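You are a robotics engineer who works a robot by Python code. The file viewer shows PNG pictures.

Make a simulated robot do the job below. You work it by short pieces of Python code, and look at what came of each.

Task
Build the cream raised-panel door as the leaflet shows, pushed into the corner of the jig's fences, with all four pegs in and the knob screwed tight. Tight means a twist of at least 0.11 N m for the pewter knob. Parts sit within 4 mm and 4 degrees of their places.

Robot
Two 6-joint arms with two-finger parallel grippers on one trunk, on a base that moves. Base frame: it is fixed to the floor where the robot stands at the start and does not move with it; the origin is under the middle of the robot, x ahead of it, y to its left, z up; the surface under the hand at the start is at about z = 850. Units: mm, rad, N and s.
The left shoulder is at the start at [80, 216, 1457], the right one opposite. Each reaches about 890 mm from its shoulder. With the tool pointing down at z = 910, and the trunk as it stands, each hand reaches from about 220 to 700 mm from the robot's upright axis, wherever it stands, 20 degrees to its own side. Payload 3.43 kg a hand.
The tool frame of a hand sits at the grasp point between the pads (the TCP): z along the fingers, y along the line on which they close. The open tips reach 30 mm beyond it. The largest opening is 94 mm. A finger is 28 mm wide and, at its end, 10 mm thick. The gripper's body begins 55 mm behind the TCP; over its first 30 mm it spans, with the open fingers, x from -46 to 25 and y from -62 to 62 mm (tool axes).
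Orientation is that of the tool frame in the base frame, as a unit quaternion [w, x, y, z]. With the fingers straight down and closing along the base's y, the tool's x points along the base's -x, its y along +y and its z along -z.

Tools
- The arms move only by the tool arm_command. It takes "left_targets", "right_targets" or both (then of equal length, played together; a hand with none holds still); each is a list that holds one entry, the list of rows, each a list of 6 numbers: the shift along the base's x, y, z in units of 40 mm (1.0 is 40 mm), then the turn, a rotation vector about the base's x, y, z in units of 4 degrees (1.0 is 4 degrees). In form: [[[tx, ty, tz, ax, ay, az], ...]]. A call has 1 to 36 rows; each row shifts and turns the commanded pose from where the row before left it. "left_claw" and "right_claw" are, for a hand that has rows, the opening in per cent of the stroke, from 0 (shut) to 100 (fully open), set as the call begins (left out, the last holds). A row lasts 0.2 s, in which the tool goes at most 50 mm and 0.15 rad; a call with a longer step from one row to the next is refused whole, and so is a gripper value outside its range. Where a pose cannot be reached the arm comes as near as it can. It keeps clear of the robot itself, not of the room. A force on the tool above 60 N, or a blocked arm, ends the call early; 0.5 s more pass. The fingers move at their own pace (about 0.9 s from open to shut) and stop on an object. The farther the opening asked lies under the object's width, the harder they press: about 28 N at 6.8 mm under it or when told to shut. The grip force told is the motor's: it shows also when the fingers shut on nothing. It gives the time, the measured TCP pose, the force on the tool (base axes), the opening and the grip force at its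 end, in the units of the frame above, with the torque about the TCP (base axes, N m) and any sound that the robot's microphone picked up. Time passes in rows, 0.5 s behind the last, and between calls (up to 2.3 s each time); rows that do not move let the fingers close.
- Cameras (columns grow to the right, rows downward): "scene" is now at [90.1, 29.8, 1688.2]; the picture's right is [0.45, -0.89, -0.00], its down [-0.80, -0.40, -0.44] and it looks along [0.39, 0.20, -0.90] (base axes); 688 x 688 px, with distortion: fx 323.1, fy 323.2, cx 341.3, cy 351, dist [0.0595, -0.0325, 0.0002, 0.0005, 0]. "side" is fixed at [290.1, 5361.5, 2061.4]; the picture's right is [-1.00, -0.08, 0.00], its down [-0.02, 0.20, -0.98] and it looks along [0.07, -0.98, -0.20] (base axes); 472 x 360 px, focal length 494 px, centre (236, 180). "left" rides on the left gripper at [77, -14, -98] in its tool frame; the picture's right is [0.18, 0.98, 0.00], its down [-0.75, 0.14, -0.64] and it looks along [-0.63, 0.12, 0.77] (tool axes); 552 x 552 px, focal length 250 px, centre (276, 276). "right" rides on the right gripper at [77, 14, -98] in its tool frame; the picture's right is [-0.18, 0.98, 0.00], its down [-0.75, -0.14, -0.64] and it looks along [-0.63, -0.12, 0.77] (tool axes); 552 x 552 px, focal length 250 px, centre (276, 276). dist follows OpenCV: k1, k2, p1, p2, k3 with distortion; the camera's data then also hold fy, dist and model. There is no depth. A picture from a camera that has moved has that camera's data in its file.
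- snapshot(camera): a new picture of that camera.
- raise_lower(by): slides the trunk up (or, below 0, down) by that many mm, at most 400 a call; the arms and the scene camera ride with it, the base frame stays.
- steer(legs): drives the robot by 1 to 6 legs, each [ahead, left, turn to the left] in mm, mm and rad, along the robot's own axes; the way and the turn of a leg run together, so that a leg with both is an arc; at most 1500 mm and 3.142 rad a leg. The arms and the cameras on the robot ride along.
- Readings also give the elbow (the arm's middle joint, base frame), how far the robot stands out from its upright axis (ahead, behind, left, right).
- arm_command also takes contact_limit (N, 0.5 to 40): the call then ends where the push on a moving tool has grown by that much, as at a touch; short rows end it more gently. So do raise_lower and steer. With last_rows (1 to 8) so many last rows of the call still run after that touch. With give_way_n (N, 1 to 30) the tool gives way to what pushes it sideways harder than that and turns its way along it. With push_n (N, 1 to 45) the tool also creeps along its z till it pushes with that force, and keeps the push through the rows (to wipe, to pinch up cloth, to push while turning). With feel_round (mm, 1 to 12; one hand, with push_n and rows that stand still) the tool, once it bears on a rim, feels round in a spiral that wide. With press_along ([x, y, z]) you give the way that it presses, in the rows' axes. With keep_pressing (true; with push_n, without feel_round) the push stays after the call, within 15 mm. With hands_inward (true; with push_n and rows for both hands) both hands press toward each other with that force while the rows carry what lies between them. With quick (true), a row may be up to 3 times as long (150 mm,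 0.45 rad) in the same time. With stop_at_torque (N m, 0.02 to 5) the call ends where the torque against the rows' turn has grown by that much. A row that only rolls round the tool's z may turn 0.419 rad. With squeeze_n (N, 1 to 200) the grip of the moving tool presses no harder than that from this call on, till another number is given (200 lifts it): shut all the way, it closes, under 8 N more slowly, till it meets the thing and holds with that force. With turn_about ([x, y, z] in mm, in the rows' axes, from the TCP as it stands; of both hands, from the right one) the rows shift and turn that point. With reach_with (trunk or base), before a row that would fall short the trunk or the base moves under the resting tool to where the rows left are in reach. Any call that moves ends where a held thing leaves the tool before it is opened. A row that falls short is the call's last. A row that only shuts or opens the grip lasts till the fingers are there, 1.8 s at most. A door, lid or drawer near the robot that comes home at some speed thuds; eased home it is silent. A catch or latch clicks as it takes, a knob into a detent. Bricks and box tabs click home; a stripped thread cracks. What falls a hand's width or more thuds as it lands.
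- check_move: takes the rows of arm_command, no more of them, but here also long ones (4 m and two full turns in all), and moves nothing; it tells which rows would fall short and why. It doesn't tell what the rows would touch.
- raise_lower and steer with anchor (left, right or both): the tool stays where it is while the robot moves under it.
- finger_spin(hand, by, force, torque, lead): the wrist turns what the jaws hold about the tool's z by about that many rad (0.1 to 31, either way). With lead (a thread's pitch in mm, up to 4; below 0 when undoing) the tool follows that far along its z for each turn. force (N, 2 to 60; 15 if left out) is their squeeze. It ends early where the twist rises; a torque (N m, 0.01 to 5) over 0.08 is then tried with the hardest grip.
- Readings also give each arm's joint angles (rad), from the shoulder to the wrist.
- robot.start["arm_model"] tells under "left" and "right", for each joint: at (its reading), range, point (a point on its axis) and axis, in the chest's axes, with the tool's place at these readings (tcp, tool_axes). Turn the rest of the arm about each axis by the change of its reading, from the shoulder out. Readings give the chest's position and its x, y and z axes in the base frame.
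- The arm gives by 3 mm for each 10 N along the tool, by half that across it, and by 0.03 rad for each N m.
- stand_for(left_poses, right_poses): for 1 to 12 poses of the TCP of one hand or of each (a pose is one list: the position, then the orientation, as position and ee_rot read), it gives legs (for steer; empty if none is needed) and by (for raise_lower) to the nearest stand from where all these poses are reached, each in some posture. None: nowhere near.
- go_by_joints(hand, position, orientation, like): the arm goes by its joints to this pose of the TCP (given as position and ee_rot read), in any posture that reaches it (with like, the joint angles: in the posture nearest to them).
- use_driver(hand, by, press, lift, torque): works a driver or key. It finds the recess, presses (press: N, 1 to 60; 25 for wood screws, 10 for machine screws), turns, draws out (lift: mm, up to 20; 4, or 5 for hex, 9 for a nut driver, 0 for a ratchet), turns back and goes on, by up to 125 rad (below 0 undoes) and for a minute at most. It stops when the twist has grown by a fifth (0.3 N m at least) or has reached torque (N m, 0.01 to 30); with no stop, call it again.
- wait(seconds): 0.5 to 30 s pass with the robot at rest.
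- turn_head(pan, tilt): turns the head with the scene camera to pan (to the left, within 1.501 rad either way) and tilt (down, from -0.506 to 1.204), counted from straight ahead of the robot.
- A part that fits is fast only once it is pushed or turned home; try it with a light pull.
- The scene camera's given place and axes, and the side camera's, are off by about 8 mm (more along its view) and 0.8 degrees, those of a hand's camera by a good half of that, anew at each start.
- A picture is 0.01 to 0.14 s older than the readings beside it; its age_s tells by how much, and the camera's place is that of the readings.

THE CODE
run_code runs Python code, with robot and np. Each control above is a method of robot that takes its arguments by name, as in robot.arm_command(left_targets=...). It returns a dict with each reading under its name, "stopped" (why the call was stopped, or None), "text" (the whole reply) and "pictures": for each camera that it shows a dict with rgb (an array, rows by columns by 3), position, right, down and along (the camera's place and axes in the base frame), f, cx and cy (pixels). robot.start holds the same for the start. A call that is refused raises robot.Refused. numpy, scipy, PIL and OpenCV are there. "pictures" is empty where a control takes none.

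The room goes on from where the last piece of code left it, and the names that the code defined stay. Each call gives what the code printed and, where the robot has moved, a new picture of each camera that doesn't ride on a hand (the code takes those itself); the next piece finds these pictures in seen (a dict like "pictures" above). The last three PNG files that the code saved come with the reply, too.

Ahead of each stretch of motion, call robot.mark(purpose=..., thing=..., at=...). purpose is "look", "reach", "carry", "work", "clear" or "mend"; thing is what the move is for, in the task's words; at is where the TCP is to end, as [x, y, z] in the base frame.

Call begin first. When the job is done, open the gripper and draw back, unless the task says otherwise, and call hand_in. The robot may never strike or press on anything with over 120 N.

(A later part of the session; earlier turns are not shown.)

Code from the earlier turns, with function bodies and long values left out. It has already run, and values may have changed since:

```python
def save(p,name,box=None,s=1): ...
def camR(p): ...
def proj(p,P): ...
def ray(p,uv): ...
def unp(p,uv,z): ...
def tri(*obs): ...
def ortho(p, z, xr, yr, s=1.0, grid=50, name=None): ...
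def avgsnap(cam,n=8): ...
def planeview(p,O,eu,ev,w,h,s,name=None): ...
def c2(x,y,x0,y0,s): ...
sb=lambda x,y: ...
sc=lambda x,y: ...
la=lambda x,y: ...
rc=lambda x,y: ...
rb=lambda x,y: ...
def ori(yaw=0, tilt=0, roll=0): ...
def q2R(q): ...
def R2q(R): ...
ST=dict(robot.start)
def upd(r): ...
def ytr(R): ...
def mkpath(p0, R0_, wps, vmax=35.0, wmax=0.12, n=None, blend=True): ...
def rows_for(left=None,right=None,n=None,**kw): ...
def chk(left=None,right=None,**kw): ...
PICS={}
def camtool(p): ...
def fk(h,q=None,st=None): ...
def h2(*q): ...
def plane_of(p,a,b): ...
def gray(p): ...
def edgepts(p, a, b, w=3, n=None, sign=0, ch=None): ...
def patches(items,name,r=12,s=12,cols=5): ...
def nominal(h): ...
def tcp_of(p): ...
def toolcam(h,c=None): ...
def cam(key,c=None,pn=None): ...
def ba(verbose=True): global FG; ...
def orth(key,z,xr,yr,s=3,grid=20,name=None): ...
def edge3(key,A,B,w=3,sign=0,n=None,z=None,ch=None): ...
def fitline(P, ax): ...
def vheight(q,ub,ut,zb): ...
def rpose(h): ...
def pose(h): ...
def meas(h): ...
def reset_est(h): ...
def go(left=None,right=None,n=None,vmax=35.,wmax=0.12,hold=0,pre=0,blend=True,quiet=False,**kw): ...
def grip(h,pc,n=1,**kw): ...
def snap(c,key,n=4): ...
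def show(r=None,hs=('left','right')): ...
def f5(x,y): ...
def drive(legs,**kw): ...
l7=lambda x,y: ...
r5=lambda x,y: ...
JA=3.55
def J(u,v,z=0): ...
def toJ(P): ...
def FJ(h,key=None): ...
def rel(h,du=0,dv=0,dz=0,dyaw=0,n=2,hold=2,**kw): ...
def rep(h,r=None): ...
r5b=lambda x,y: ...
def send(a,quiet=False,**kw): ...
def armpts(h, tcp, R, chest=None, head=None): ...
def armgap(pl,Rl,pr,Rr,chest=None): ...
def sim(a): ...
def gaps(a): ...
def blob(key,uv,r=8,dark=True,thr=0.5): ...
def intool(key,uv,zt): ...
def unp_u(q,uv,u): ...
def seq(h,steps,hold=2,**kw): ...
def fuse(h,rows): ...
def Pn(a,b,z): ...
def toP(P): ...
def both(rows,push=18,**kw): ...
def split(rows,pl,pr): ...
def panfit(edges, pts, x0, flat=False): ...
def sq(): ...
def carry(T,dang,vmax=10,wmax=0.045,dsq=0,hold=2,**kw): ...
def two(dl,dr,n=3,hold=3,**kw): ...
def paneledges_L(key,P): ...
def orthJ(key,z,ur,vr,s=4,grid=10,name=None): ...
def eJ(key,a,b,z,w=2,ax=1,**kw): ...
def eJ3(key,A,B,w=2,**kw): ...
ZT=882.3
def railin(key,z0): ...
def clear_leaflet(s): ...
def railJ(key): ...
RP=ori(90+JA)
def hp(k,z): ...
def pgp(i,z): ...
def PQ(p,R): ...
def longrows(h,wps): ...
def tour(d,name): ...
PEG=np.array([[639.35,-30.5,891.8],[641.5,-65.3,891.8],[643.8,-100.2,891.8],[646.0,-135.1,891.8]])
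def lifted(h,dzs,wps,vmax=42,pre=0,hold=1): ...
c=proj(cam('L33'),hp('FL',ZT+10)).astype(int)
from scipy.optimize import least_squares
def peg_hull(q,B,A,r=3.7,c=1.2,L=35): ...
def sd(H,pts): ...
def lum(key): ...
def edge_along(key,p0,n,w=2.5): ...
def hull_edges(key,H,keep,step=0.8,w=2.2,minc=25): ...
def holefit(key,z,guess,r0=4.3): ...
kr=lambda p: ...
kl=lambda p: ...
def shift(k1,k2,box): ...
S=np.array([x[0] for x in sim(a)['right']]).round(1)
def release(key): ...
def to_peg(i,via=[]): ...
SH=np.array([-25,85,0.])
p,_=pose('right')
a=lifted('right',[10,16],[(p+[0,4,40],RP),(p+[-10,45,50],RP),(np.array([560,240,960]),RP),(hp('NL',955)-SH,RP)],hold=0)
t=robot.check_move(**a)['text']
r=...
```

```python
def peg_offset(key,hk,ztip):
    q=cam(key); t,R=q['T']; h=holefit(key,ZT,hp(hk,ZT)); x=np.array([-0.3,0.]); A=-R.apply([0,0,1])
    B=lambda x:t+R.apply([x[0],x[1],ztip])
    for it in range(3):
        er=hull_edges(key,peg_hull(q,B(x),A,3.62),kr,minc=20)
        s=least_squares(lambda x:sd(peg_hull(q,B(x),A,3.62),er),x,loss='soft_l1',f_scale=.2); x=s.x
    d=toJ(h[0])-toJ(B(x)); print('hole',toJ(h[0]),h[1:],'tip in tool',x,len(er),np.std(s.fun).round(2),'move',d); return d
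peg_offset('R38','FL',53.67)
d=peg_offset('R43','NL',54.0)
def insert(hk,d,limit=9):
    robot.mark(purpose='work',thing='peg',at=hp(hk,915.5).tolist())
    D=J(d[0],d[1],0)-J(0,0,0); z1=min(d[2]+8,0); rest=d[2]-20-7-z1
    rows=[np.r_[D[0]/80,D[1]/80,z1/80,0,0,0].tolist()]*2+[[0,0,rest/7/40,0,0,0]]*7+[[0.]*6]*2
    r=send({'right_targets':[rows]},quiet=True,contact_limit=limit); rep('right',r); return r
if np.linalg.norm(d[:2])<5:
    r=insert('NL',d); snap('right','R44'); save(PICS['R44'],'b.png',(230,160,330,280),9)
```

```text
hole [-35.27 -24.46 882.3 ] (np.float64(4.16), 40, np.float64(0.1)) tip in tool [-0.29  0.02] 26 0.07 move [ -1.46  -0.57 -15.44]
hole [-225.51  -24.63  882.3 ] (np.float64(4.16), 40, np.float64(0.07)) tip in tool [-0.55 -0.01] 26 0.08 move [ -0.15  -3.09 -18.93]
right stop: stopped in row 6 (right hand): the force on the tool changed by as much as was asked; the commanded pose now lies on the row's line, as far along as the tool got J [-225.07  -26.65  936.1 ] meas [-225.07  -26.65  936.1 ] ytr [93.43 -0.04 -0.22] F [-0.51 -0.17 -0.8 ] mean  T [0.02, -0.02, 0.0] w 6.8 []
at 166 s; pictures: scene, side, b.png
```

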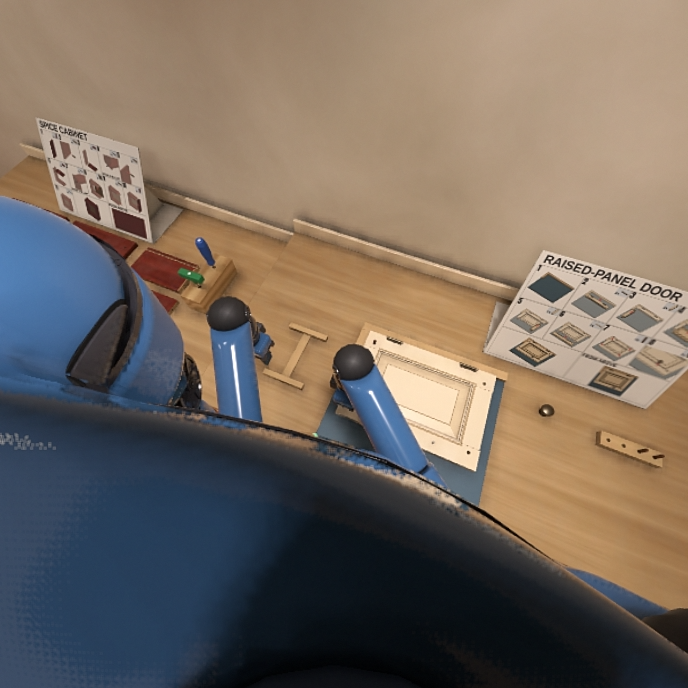

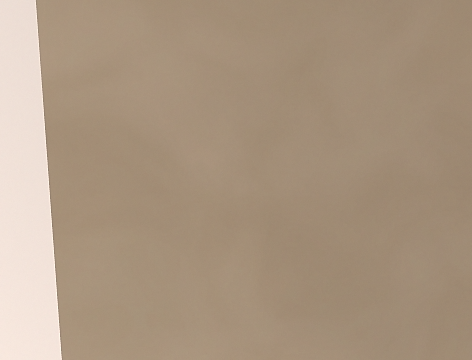

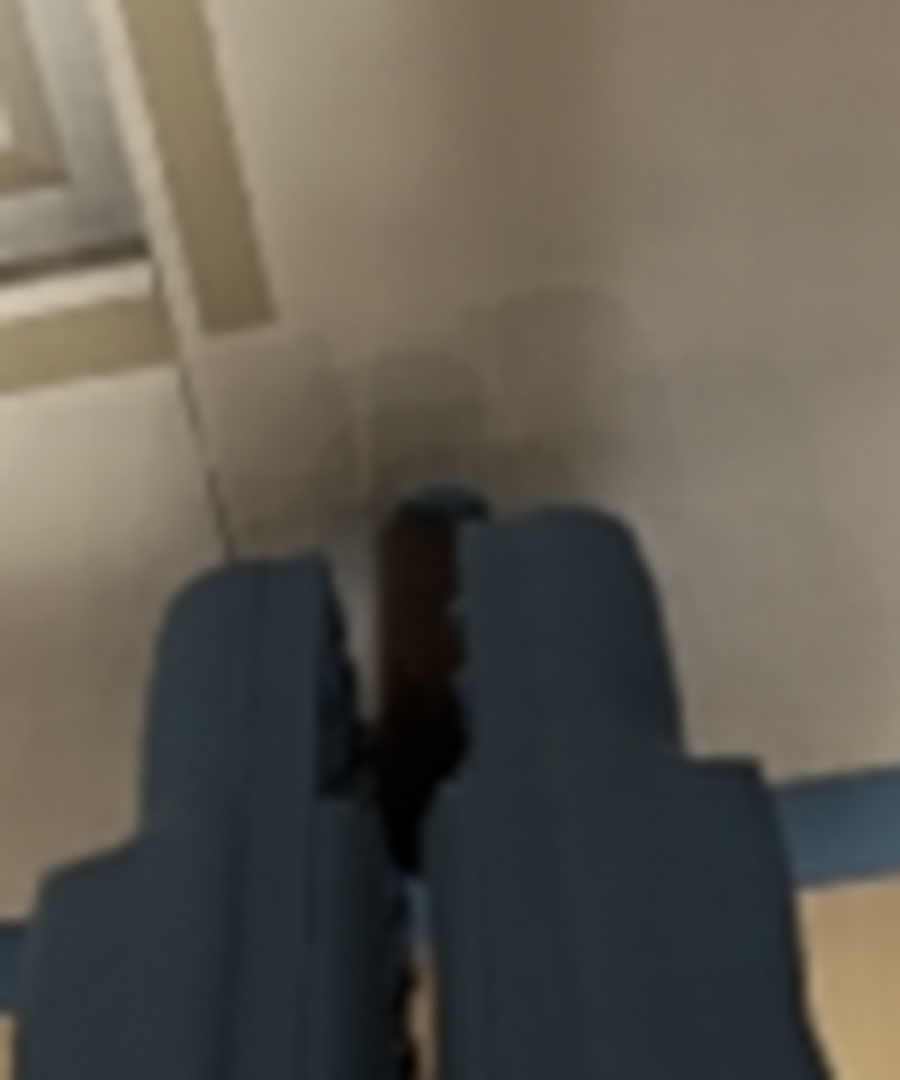

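```python
print(r['text'])
def dooredges(key):
    o={}
    for n,(A,B) in {'near':((-260,-10,ZT),(-260,-120,ZT)),'cham':((-217,-48,ZT),(-217,-130,ZT)),'railcham':((-130,-43,ZT),(-200,-43,ZT)),'end':((-60,0,ZT),(-100,0,ZT)),'end2':((-247,0,ZT),(-257,0,ZT))}.items():
        try: e=eJ3(key,A,B,w=2); o[n]=(float(e['val']),float(e['deg']),float(e['rms']))
        except Exception as ex: o[n]=None
    return o
for k in('R43','R44'): print(k,toJ(cam(k)['T'][0]),dooredges(k))
def arc(key,c0,r0=4.16,ang=(-50,35)):
    q=cam(key); c=np.array(c0,float)
    for it in range(3):
        th=np.radians(np.linspace(*ang,18)-90+JA); C=np.c_[np.cos(th),np.sin(th),0*th]
        uv=proj(q,c+C*r0); cc=proj(q,c); pts=[]
        for a in uv:
            n=(a-cc)/np.linalg.norm(a-cc); e=edge_along(key,a,n,1.8)
            if e and e[1]>12: pts.append(e[0])
        P=unp(q,np.array(pts),ZT); s=least_squares(lambda x:np.linalg.norm(P[:,:2]-x,axis=1)-r0,c[:2]); c=np.r_[s.x,ZT]
    return toJ(c),len(pts),np.std(s.fun).round(2)
q=cam('R44'); t,R=q['T']
c0=unp(q,np.array([[279.2,214.0]]),ZT).reshape(3)+J(0,4.16,0)-J(0,0,0); print(toJ(c0),arc('R44',c0),'tip',toJ(t+R.apply([-0.55,0,54])))
save(np.clip(np.asarray(PICS['R44']['rgb'],float)*2.2,0,255).astype(np.uint8),'b.png',(262,205,296,245),25)
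```

```text
t: 166.2
left_position: [423.5, 830.0, 964.5]
left_ee_rot: [0.045, -0.032, 0.998, 0.002]
left_force: [-0.7, -0.3, 0.0]
left_ft_torque: [0.0, 0.05, -0.01]
left_grip_width: 27.7
left_finger_force: 0.1
left_joint angles: [0.62, -0.267, 0.0, 2.18, 0.049, -1.834, -0.539]
left_elbow: [150.9, 647.8, 1097.6]
right_position: [432.0, 579.8, 935.8]
right_ee_rot: [-0.001, 0.728, -0.686, 0.002]
right_force: [-0.5, -0.2, -0.8]
right_ft_torque: [0.02, -0.02, 0.0]
right_grip_width: 6.8
right_finger_force: 27.9
right_joint angles: [-0.955, 0.133, 0.0, 1.679, -0.003, -1.808, -0.677]
right_elbow: [247.5, 317.9, 1100.5]
right joints allow a turn about the tool's z of: [3.665, -2.269]
trunk travel left (down, up): [-788.0, 52.0]
robot x, y, heading: [113.9, 467.3, -0.001]
stands out: [366.0, 387.0, 415.0, 351.0]
chest position: [119.8, 466.9, 1455.6]
chest axes: [[1.0, -0.0015, -0.0003], [0.0015, 1.0, -0.0001], [0.0003, 0.0001, 1.0]]
head pan, tilt: [0.463, 1.115]
stopped in row 6 (right hand): the force on the tool changed by as much as was asked; the commanded pose now lies on the row's line, as far along as the tool got
R43 [-225.78  -21.99  955.23] {'near': (-260.47, 0.06, 0.05), 'cham': (-217.44, -0.0, 0.03), 'railcham': (-42.53, 0.01, 0.03), 'end': (0.36, 0.18, 0.01), 'end2': (0.32, -0.04, 0.01)}
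R44 [-225.07  -26.65  936.1 ] {'near': (-260.95, -0.0, 0.04), 'cham': (-218.0, 0.11, 0.03), 'railcham': (-42.92, -0.03, 0.03), 'end': (-0.31, 0.03, 0.03), 'end2': (-1.57, -0.39, 0.0)}
[-226.71  -26.59  882.3 ] (array([-226.22,  -26.39,  882.3 ]), 18, np.float64(0.08)) tip [-224.87  -26.13  882.1 ]
at 166 s; pictures: b.png
```

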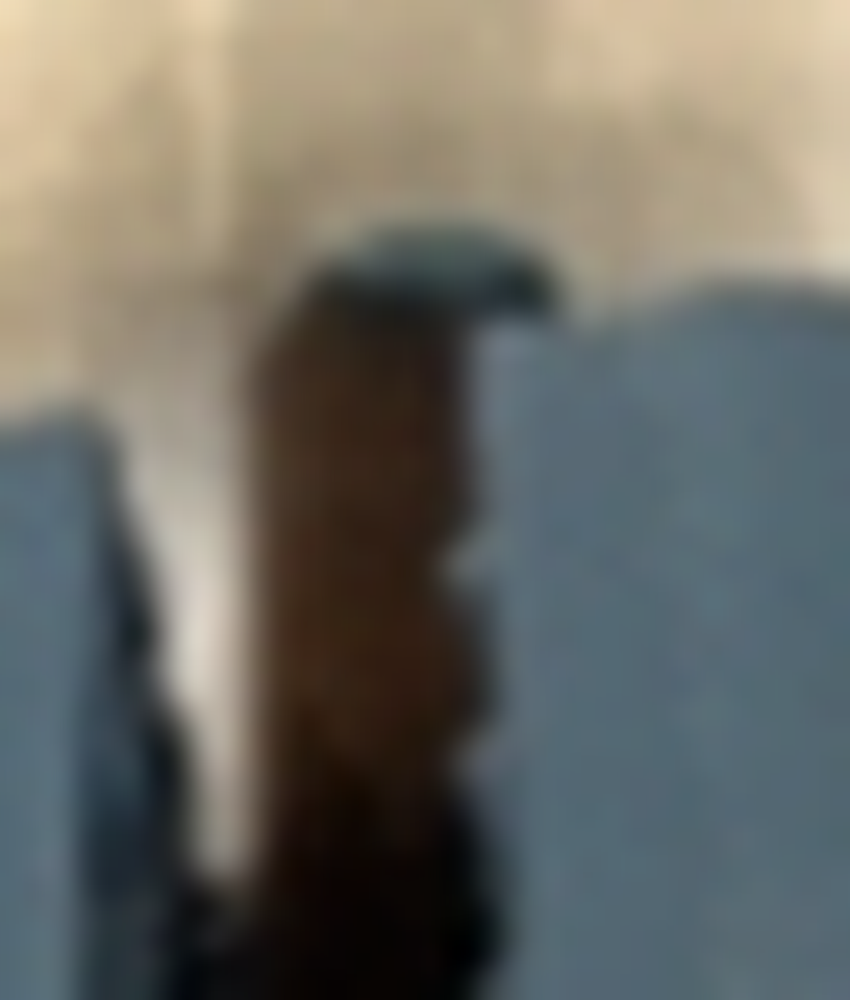

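```python
robot.mark(purpose='mend',thing='peg',at=hp('NL',915.5).tolist())
r=seq('right',[(-1.3,-0.1,0.5,1),(0,0,-1.5,1),(0,0,-25,6)],hold=2,contact_limit=8)
snap('right','R45'); save(np.clip(np.asarray(PICS['R45']['rgb'],float)*1.6,0,255).astype(np.uint8),'b.png',(230,160,330,280),9)
print(toJ(cam('R45')['T'][0]),dooredges('R45'))
```

```text
right stop: stopped in row 8 (right hand): the force on the tool changed by as much as was asked; the commanded pose now lies on the row's line, as far along as the tool got J [-226.13  -27.09  917.19] meas [-226.13  -27.09  917.19] ytr [93.41  0.01 -0.28] F [-0.16 -0.89 -0.3 ] mean  T [-0.01, 0.02, -0.01] w 6.8 []
[-226.13  -27.09  917.19] {'near': (-260.91, 0.14, 0.05), 'cham': (-217.89, 0.14, 0.02), 'railcham': (-43.94, 0.35, 0.02), 'end': (-0.61, 0.36, 0.03), 'end2': (-1.77, -0.07, 0.02)}
at 168 s; pictures: scene, side, b.png
```

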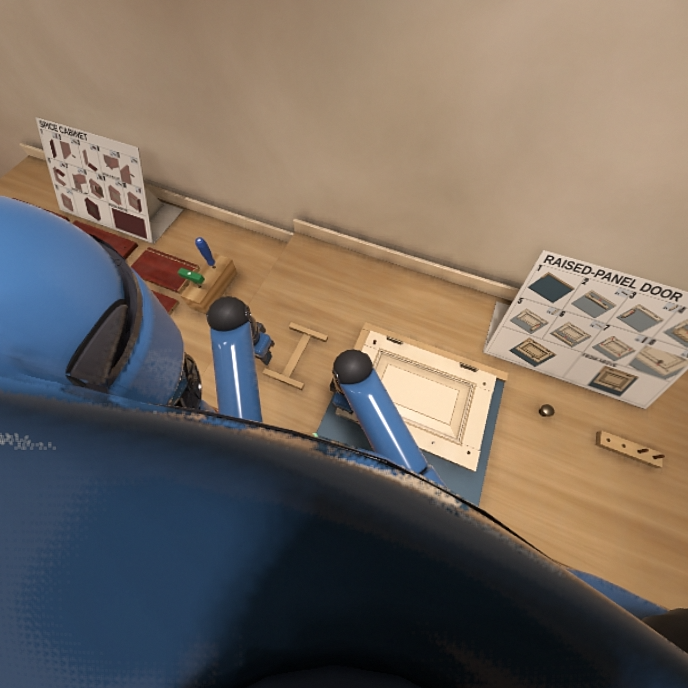

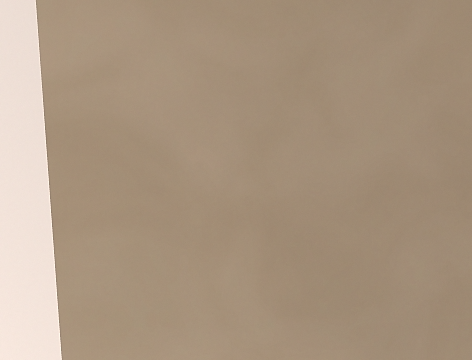

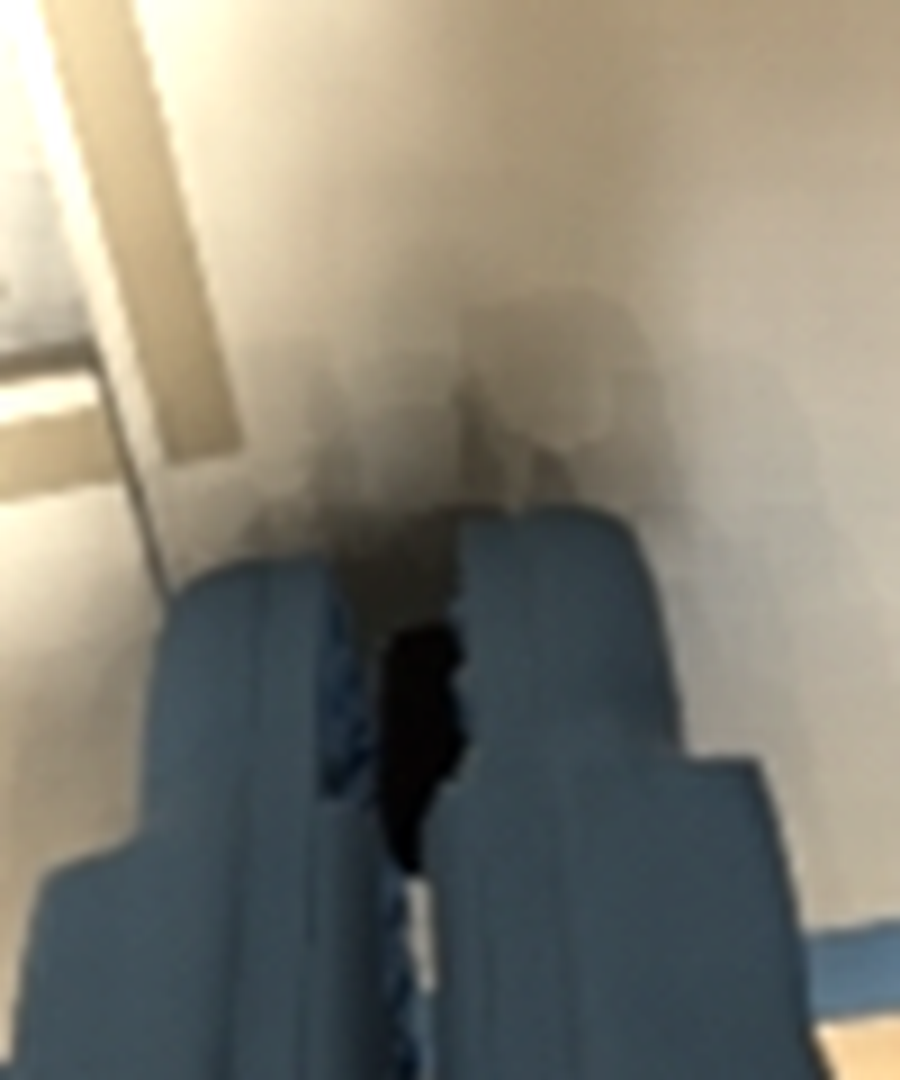

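```python
robot.mark(purpose='clear',thing='peg',at=hp('NL',943).tolist())
release('R46'); save(PICS['R46'],'a.png',None,2)
a=to_peg(2,[hp('NL',950)+[18,-50,0],[560,240,950]]); t=robot.check_move(**a)['text']; print(len(a['right_targets'][0]),t)
if t.startswith('every'):
    robot.mark(purpose='reach',thing='peg',at=pgp(2,909.5).tolist())
    r=send(a,quiet=True); rep('right',r); snap('right','R47')
    q=cam('R47'); print(q['T'][0],proj(q,PEG[2:4]))
    save(PICS['R47'],'b.png',(220,170,340,290),8)
```

```text
right stop: None J [-226.17  -26.31  943.24] meas [-226.2   -25.75  943.28] ytr [93.41  0.03 -0.32] F [-0.28  0.32 -0.2 ] mean  T [-0.01, -0.01, -0.04] w 22.5 []
21 every row is in reach
right stop: None J [ -54.79 -718.62  909.5 ] meas [ -54.34 -719.23  909.51] ytr [93.47 -0.08  0.06] F [-0.59  0.14  0.1 ] mean  T [0.01, -0.05, -0.04] w 22.5 []
[ 644.52 -101.05  909.51] [[279.97 253.41]
 [266.02 189.47]]
at 174 s; pictures: scene, side, a.png, b.png
```

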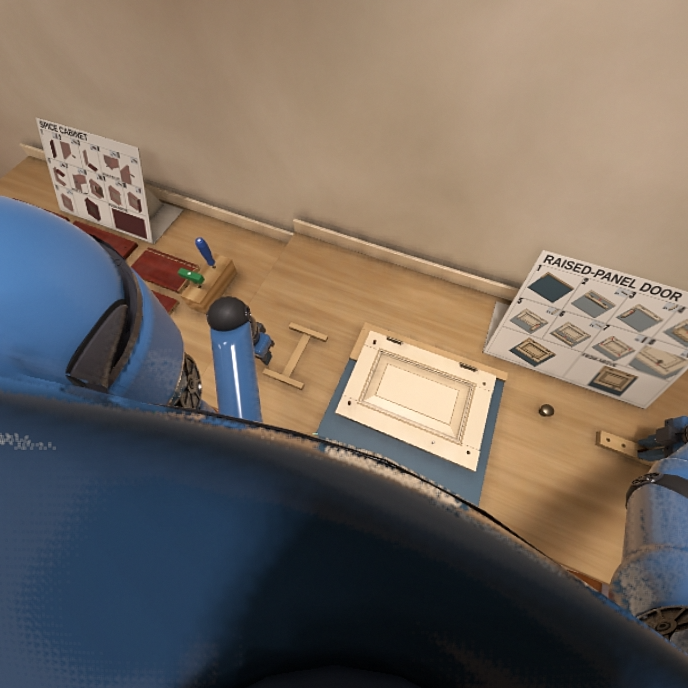

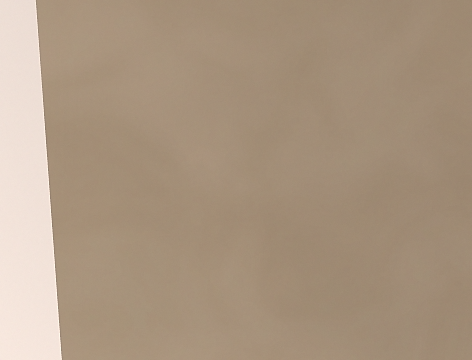

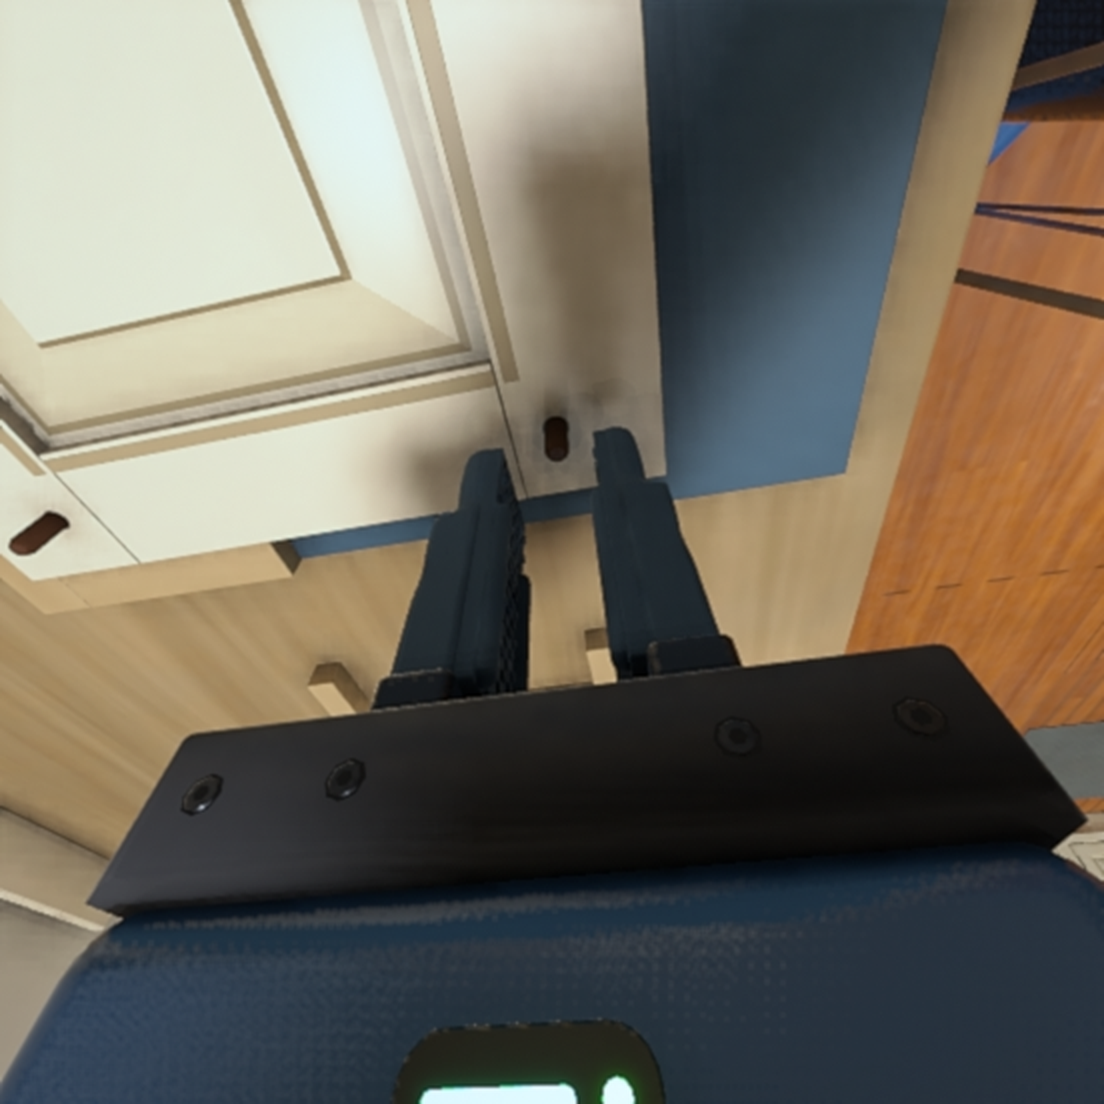

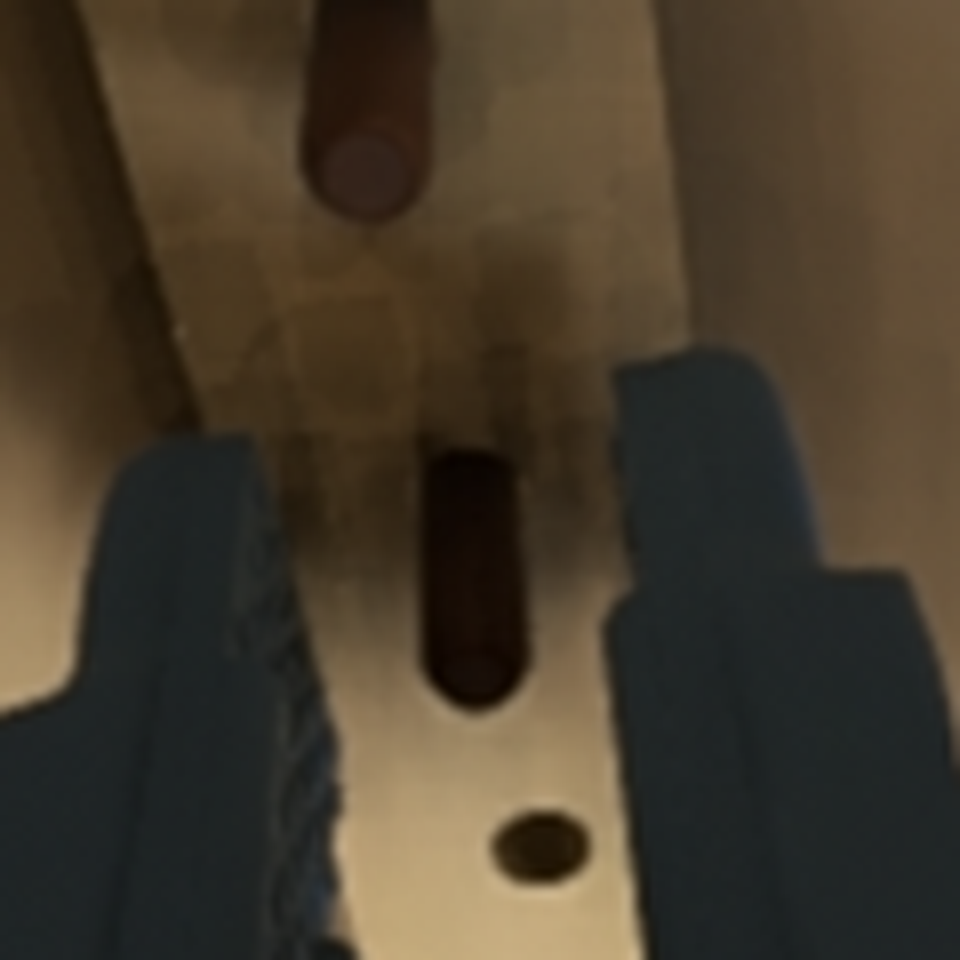

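```python
r=grip('right',0,quiet=True); rep('right',r); snap('right','R48'); zg=(pose('right')[0][2]+cam('R47')['T'][0][2]+cam('R48')['T'][0][2])/3; ztip=zg-855.15; print(ztip)
p,_=pose('right')
a=lifted('right',[10,16],[(p+[0,4,40],RP),(p+[-2,45,48],RP),(hp('FR',956)+[2,-50,0],RP),(hp('FR',950.5),RP)],hold=1)
t=robot.check_move(**a)['text']; print(len(a['right_targets'][0]),t)
if t.startswith('every') and 5.5<ST['right_grip_width']<8.5:
    robot.mark(purpose='carry',thing='peg',at=hp('FR',915.5).tolist())
    r=send(a,quiet=True); rep('right',r)
    snap('right','R49')
    save(PICS['R49'],'a.png',None,2)
    save(PICS['R49'],'b.png',(230,160,330,280),9)
    d=peg_offset('R49','FR',ztip)
```

```text
right stop: None J [ -54.63 -718.37  909.2 ] meas [ -54.43 -718.08  908.85] ytr [93.47 -0.12  0.08] F [-0.52  1.23 -0.2 ] mean [ 0.01  0.01 -0.05] T [-0.03, 0.0, 0.03] w 6.6 []
54.09527892209371
14 every row is in reach
right stop: None J [ -35.82 -335.01  949.99] meas [ -36.79 -335.03  949.37] ytr [93.48 -0.13  0.03] F [ 0.11 -1.51 -0.9 ] mean  T [0.01, 0.04, -0.03] w 6.6 []
hole [ -34.6  -334.95  882.3 ] (np.float64(4.1), 35, np.float64(0.14)) tip in tool [-0.95  0.02] 19 0.11 move [  1.76  -0.71 -13.28]
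at 178 s; pictures: scene, side, a.png, b.png
```

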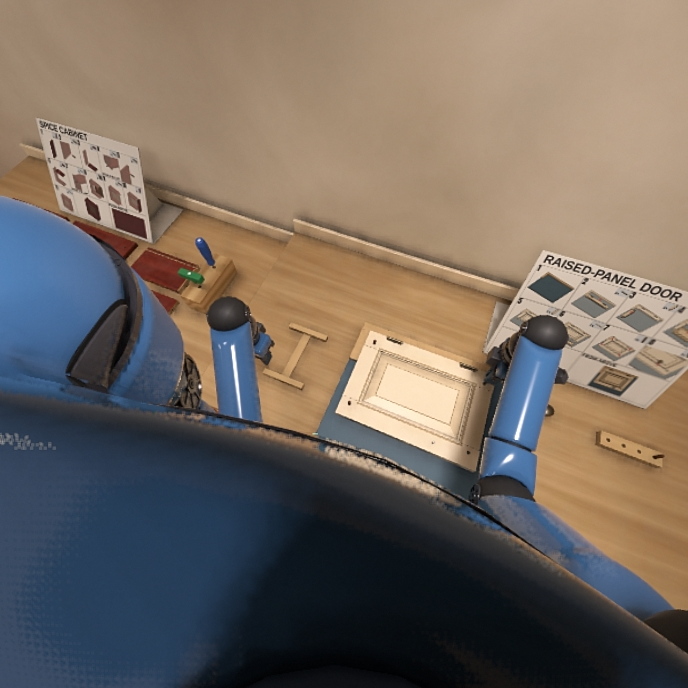

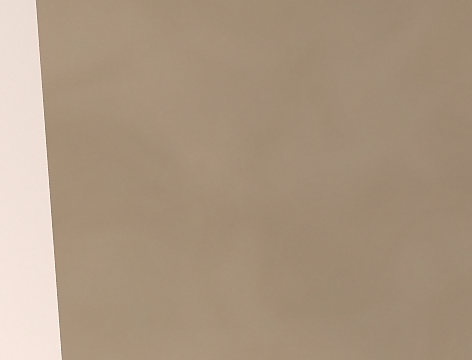

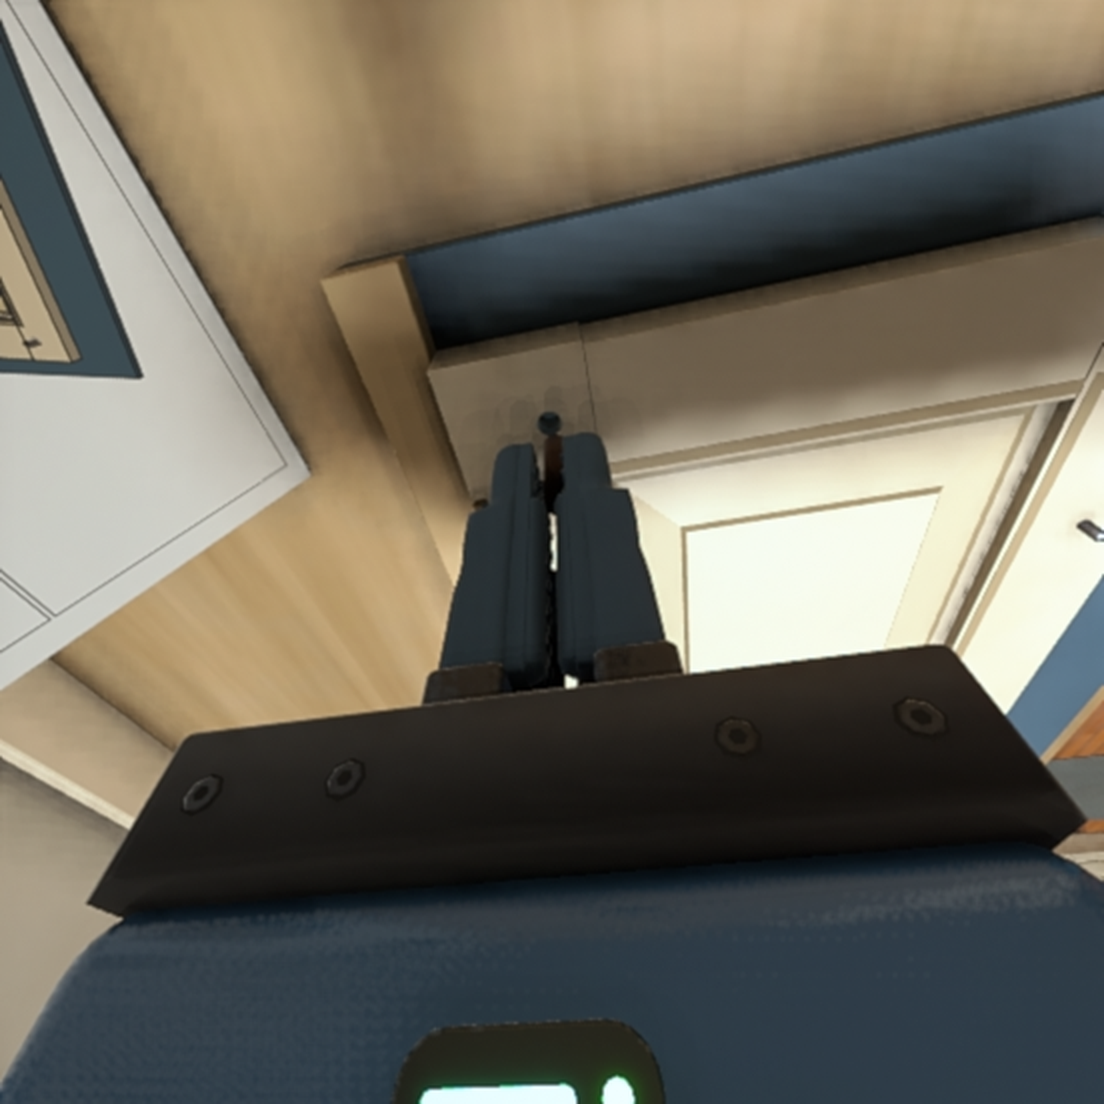

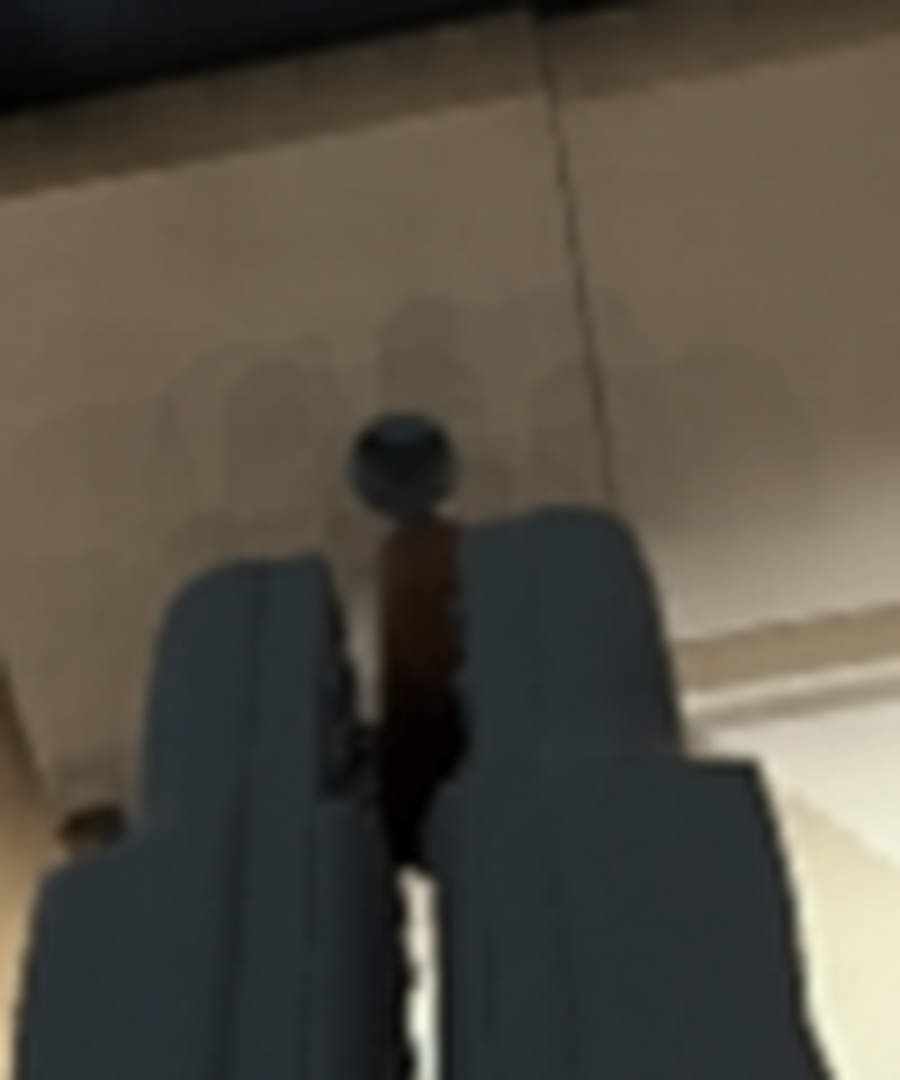

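```python
d=np.array([1.8,-0.55,-13.5])
r=insert('FR',d); snap('right','R50'); save(np.clip(np.asarray(PICS['R50']['rgb'],float)*1.6,0,255).astype(np.uint8),'b.png',(230,160,330,280),9)
```

```text
right stop: stopped in row 10 (right hand): the force on the tool changed by as much as was asked; the commanded pose now lies on the row's line, as far along as the tool got J [ -35.48 -336.71  917.25] meas [ -35.48 -336.71  917.25] ytr [93.51  0.04 -0.15] F [-1.96  0.72  2.4 ] mean  T [0.01, 0.05, 0.02] w 6.6 []
at 181 s; pictures: scene, side, b.png
```

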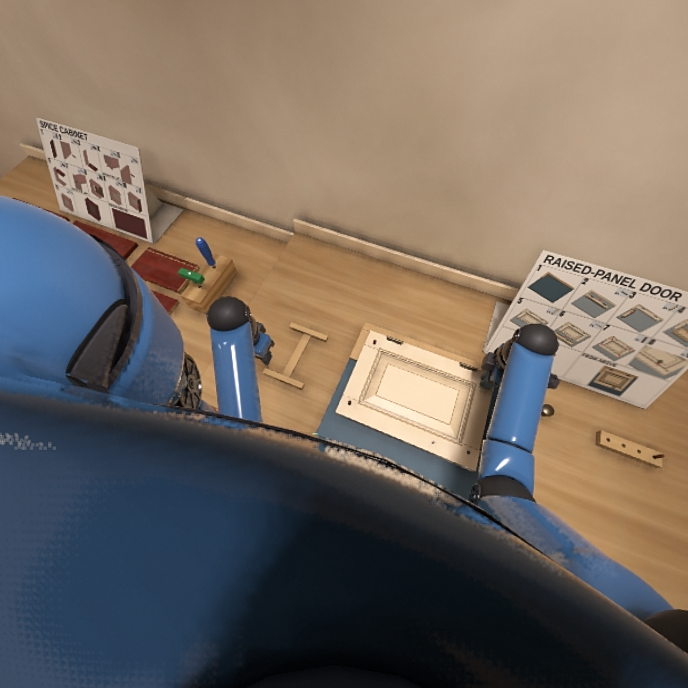

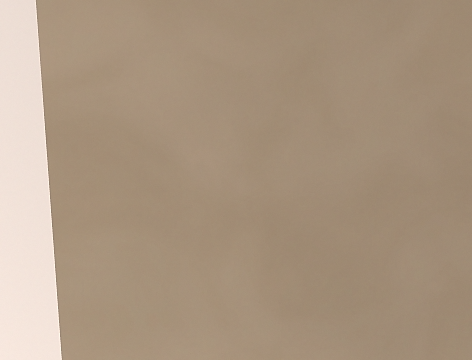

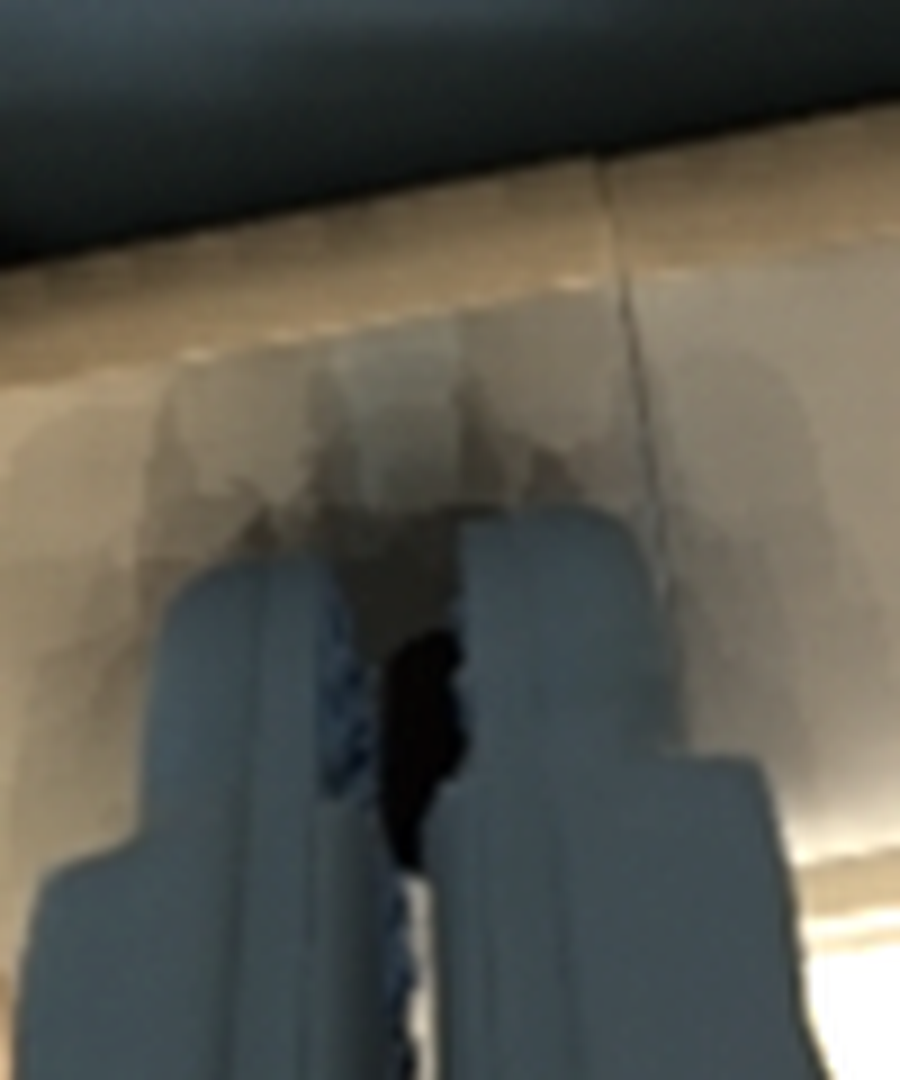

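```python
robot.mark(purpose='clear',thing='peg',at=hp('FR',943).tolist())
release('R51'); save(PICS['R51'],'a.png',None,2)
a=to_peg(3,[hp('FR',948)+[2,-50,0]]); t=robot.check_move(**a)['text']; print(len(a['right_targets'][0]),t)
if t.startswith('every'):
    robot.mark(purpose='reach',thing='peg',at=pgp(3,909.5).tolist())
    r=send(a,quiet=True); rep('right',r); snap('right','R52')
    q=cam('R52'); print(q['T'][0],proj(q,PEG[3:4]),ST['right_joint angles'])
    save(PICS['R52'],'b.png',(220,170,340,290),8)
```

```text
right stop: None J [ -34.72 -336.55  943.31] meas [ -34.17 -336.43  943.36] ytr [93.52  0.01 -0.09] F [-0.46  0.73 -0.4 ] mean  T [0.01, 0.02, 0.0] w 22.7 []
14 every row is in reach
right stop: None J [ -55.37 -752.66  909.77] meas [ -55.56 -752.3   910.06] ytr [93.46  0.09 -0.13] F [ 0.69 -0.24 -0.9 ] mean  T [0.02, 0.0, -0.02] w 22.7 []
[ 645.69 -134.6   909.91] [[277.88 250.96]] [0.71, 0.883, 0.0, 0.354, 0.003, -1.236, -2.344]
at 185 s; pictures: scene, side, a.png, b.png
```

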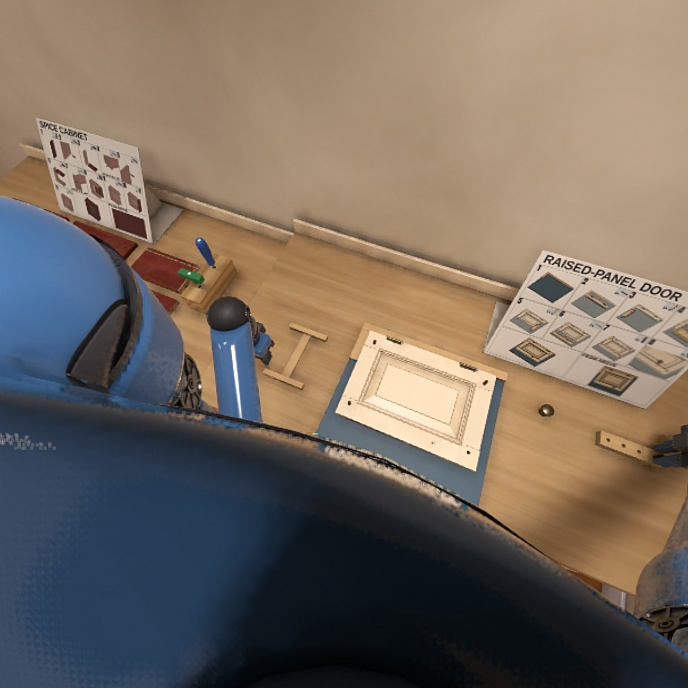

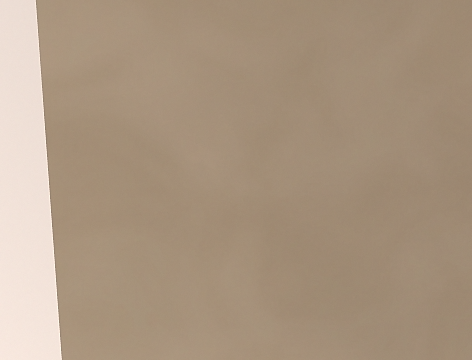

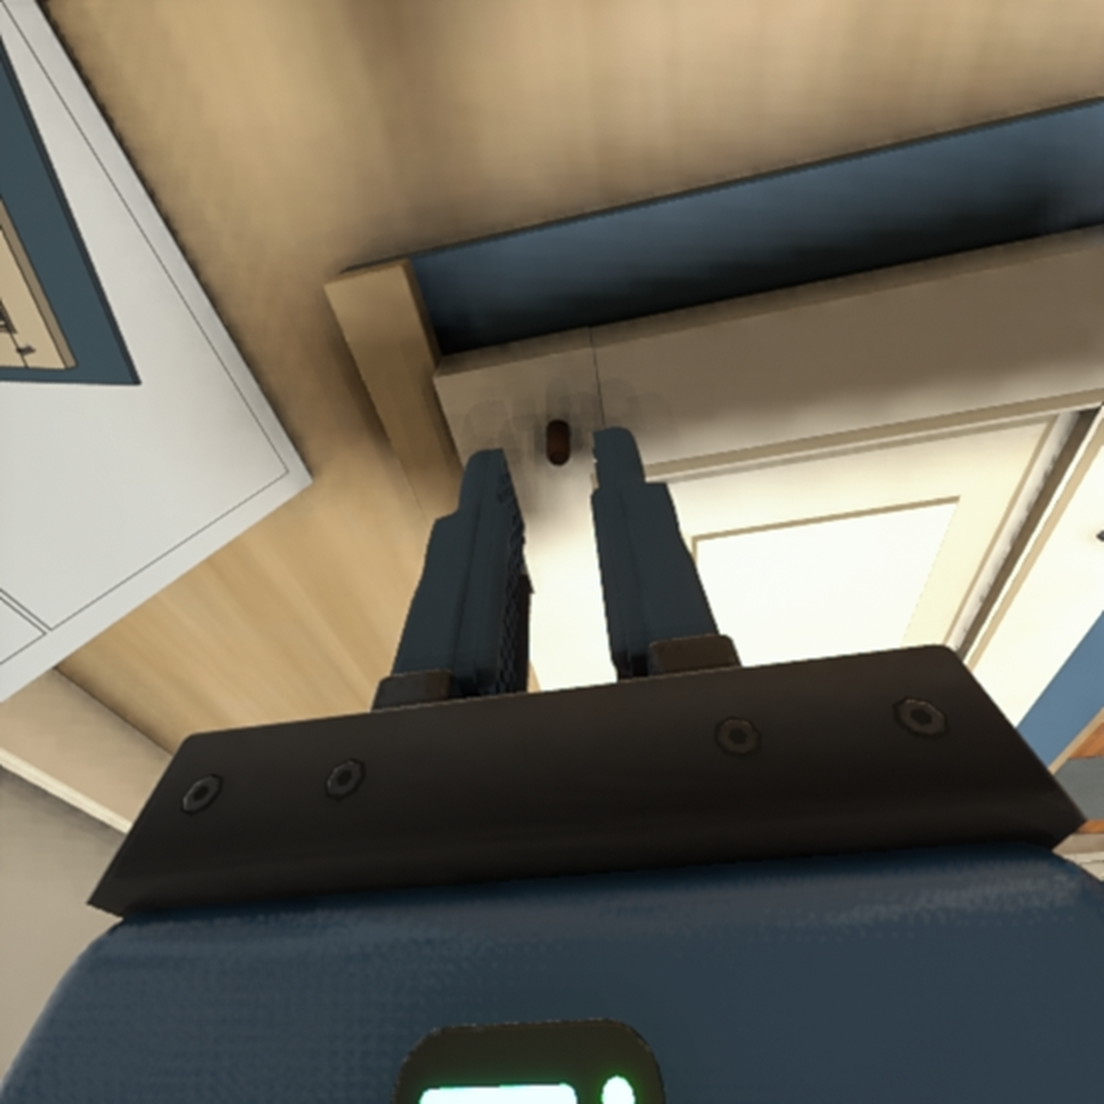

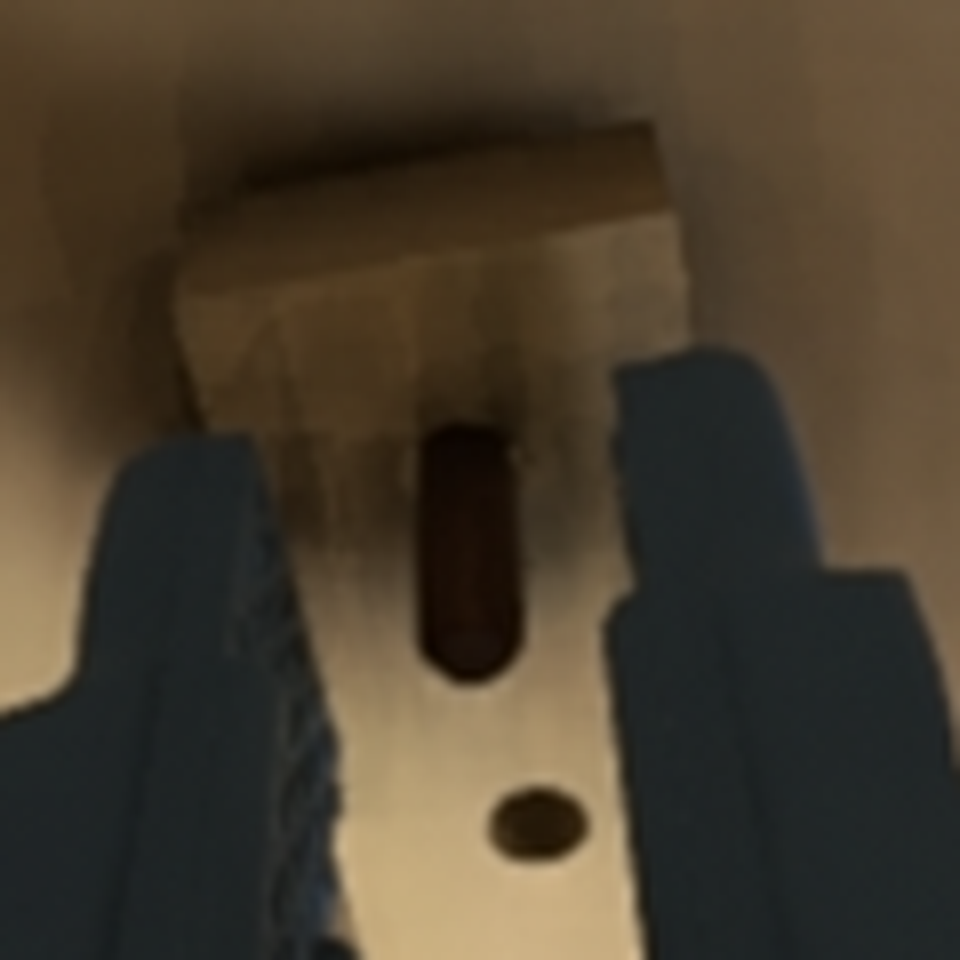

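```python
r=grip('right',0,quiet=True); rep('right',r); snap('right','R53'); zg=(pose('right')[0][2]+cam('R52')['T'][0][2]+cam('R53')['T'][0][2])/3; ztip=zg-855.15; print(ztip)
p,_=pose('right')
a=lifted('right',[10,16],[(p+[-2,4,40],RP),(p+[-22,45,46],RP),(hp('NR',955)+[20,-45,0],RP),(hp('NR',951.5),RP)],hold=1)
t=robot.check_move(**a)['text']; print(len(a['right_targets'][0]),t)
if t.startswith('every') and 5.5<ST['right_grip_width']<8.5:
    robot.mark(purpose='carry',thing='peg',at=hp('NR',916.5).tolist())
    r=send(a,quiet=True); rep('right',r)
    snap('right','R54')
    save(PICS['R54'],'a.png',None,2)
    save(PICS['R54'],'b.png',(230,160,330,280),9)
    d=peg_offset('R54','NR',ztip)
```

```text
right stop: None J [ -55.46 -752.45  909.76] meas [ -55.56 -752.21  909.75] ytr [93.44  0.11 -0.16] F [-0.7   0.04 -0.1 ] mean [ 0.18  0.07 -0.25] T [-0.02, 0.01, 0.0] w 6.9 []
54.65971218295908
16 every row is in reach
right stop: None J [-225.15 -334.94  951.31] meas [-225.33 -334.86  951.08] ytr [93.5   0.02 -0.08] F [-0.28  0.32 -1.4 ] mean  T [0.03, -0.03, -0.02] w 6.9 []
hole [-225.71 -337.46  882.3 ] (np.float64(4.19), 40, np.float64(0.1)) tip in tool [0.37 0.22] 28 0.1 move [ -0.36  -2.22 -14.24]
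at 190 s; pictures: scene, side, a.png, b.png
```

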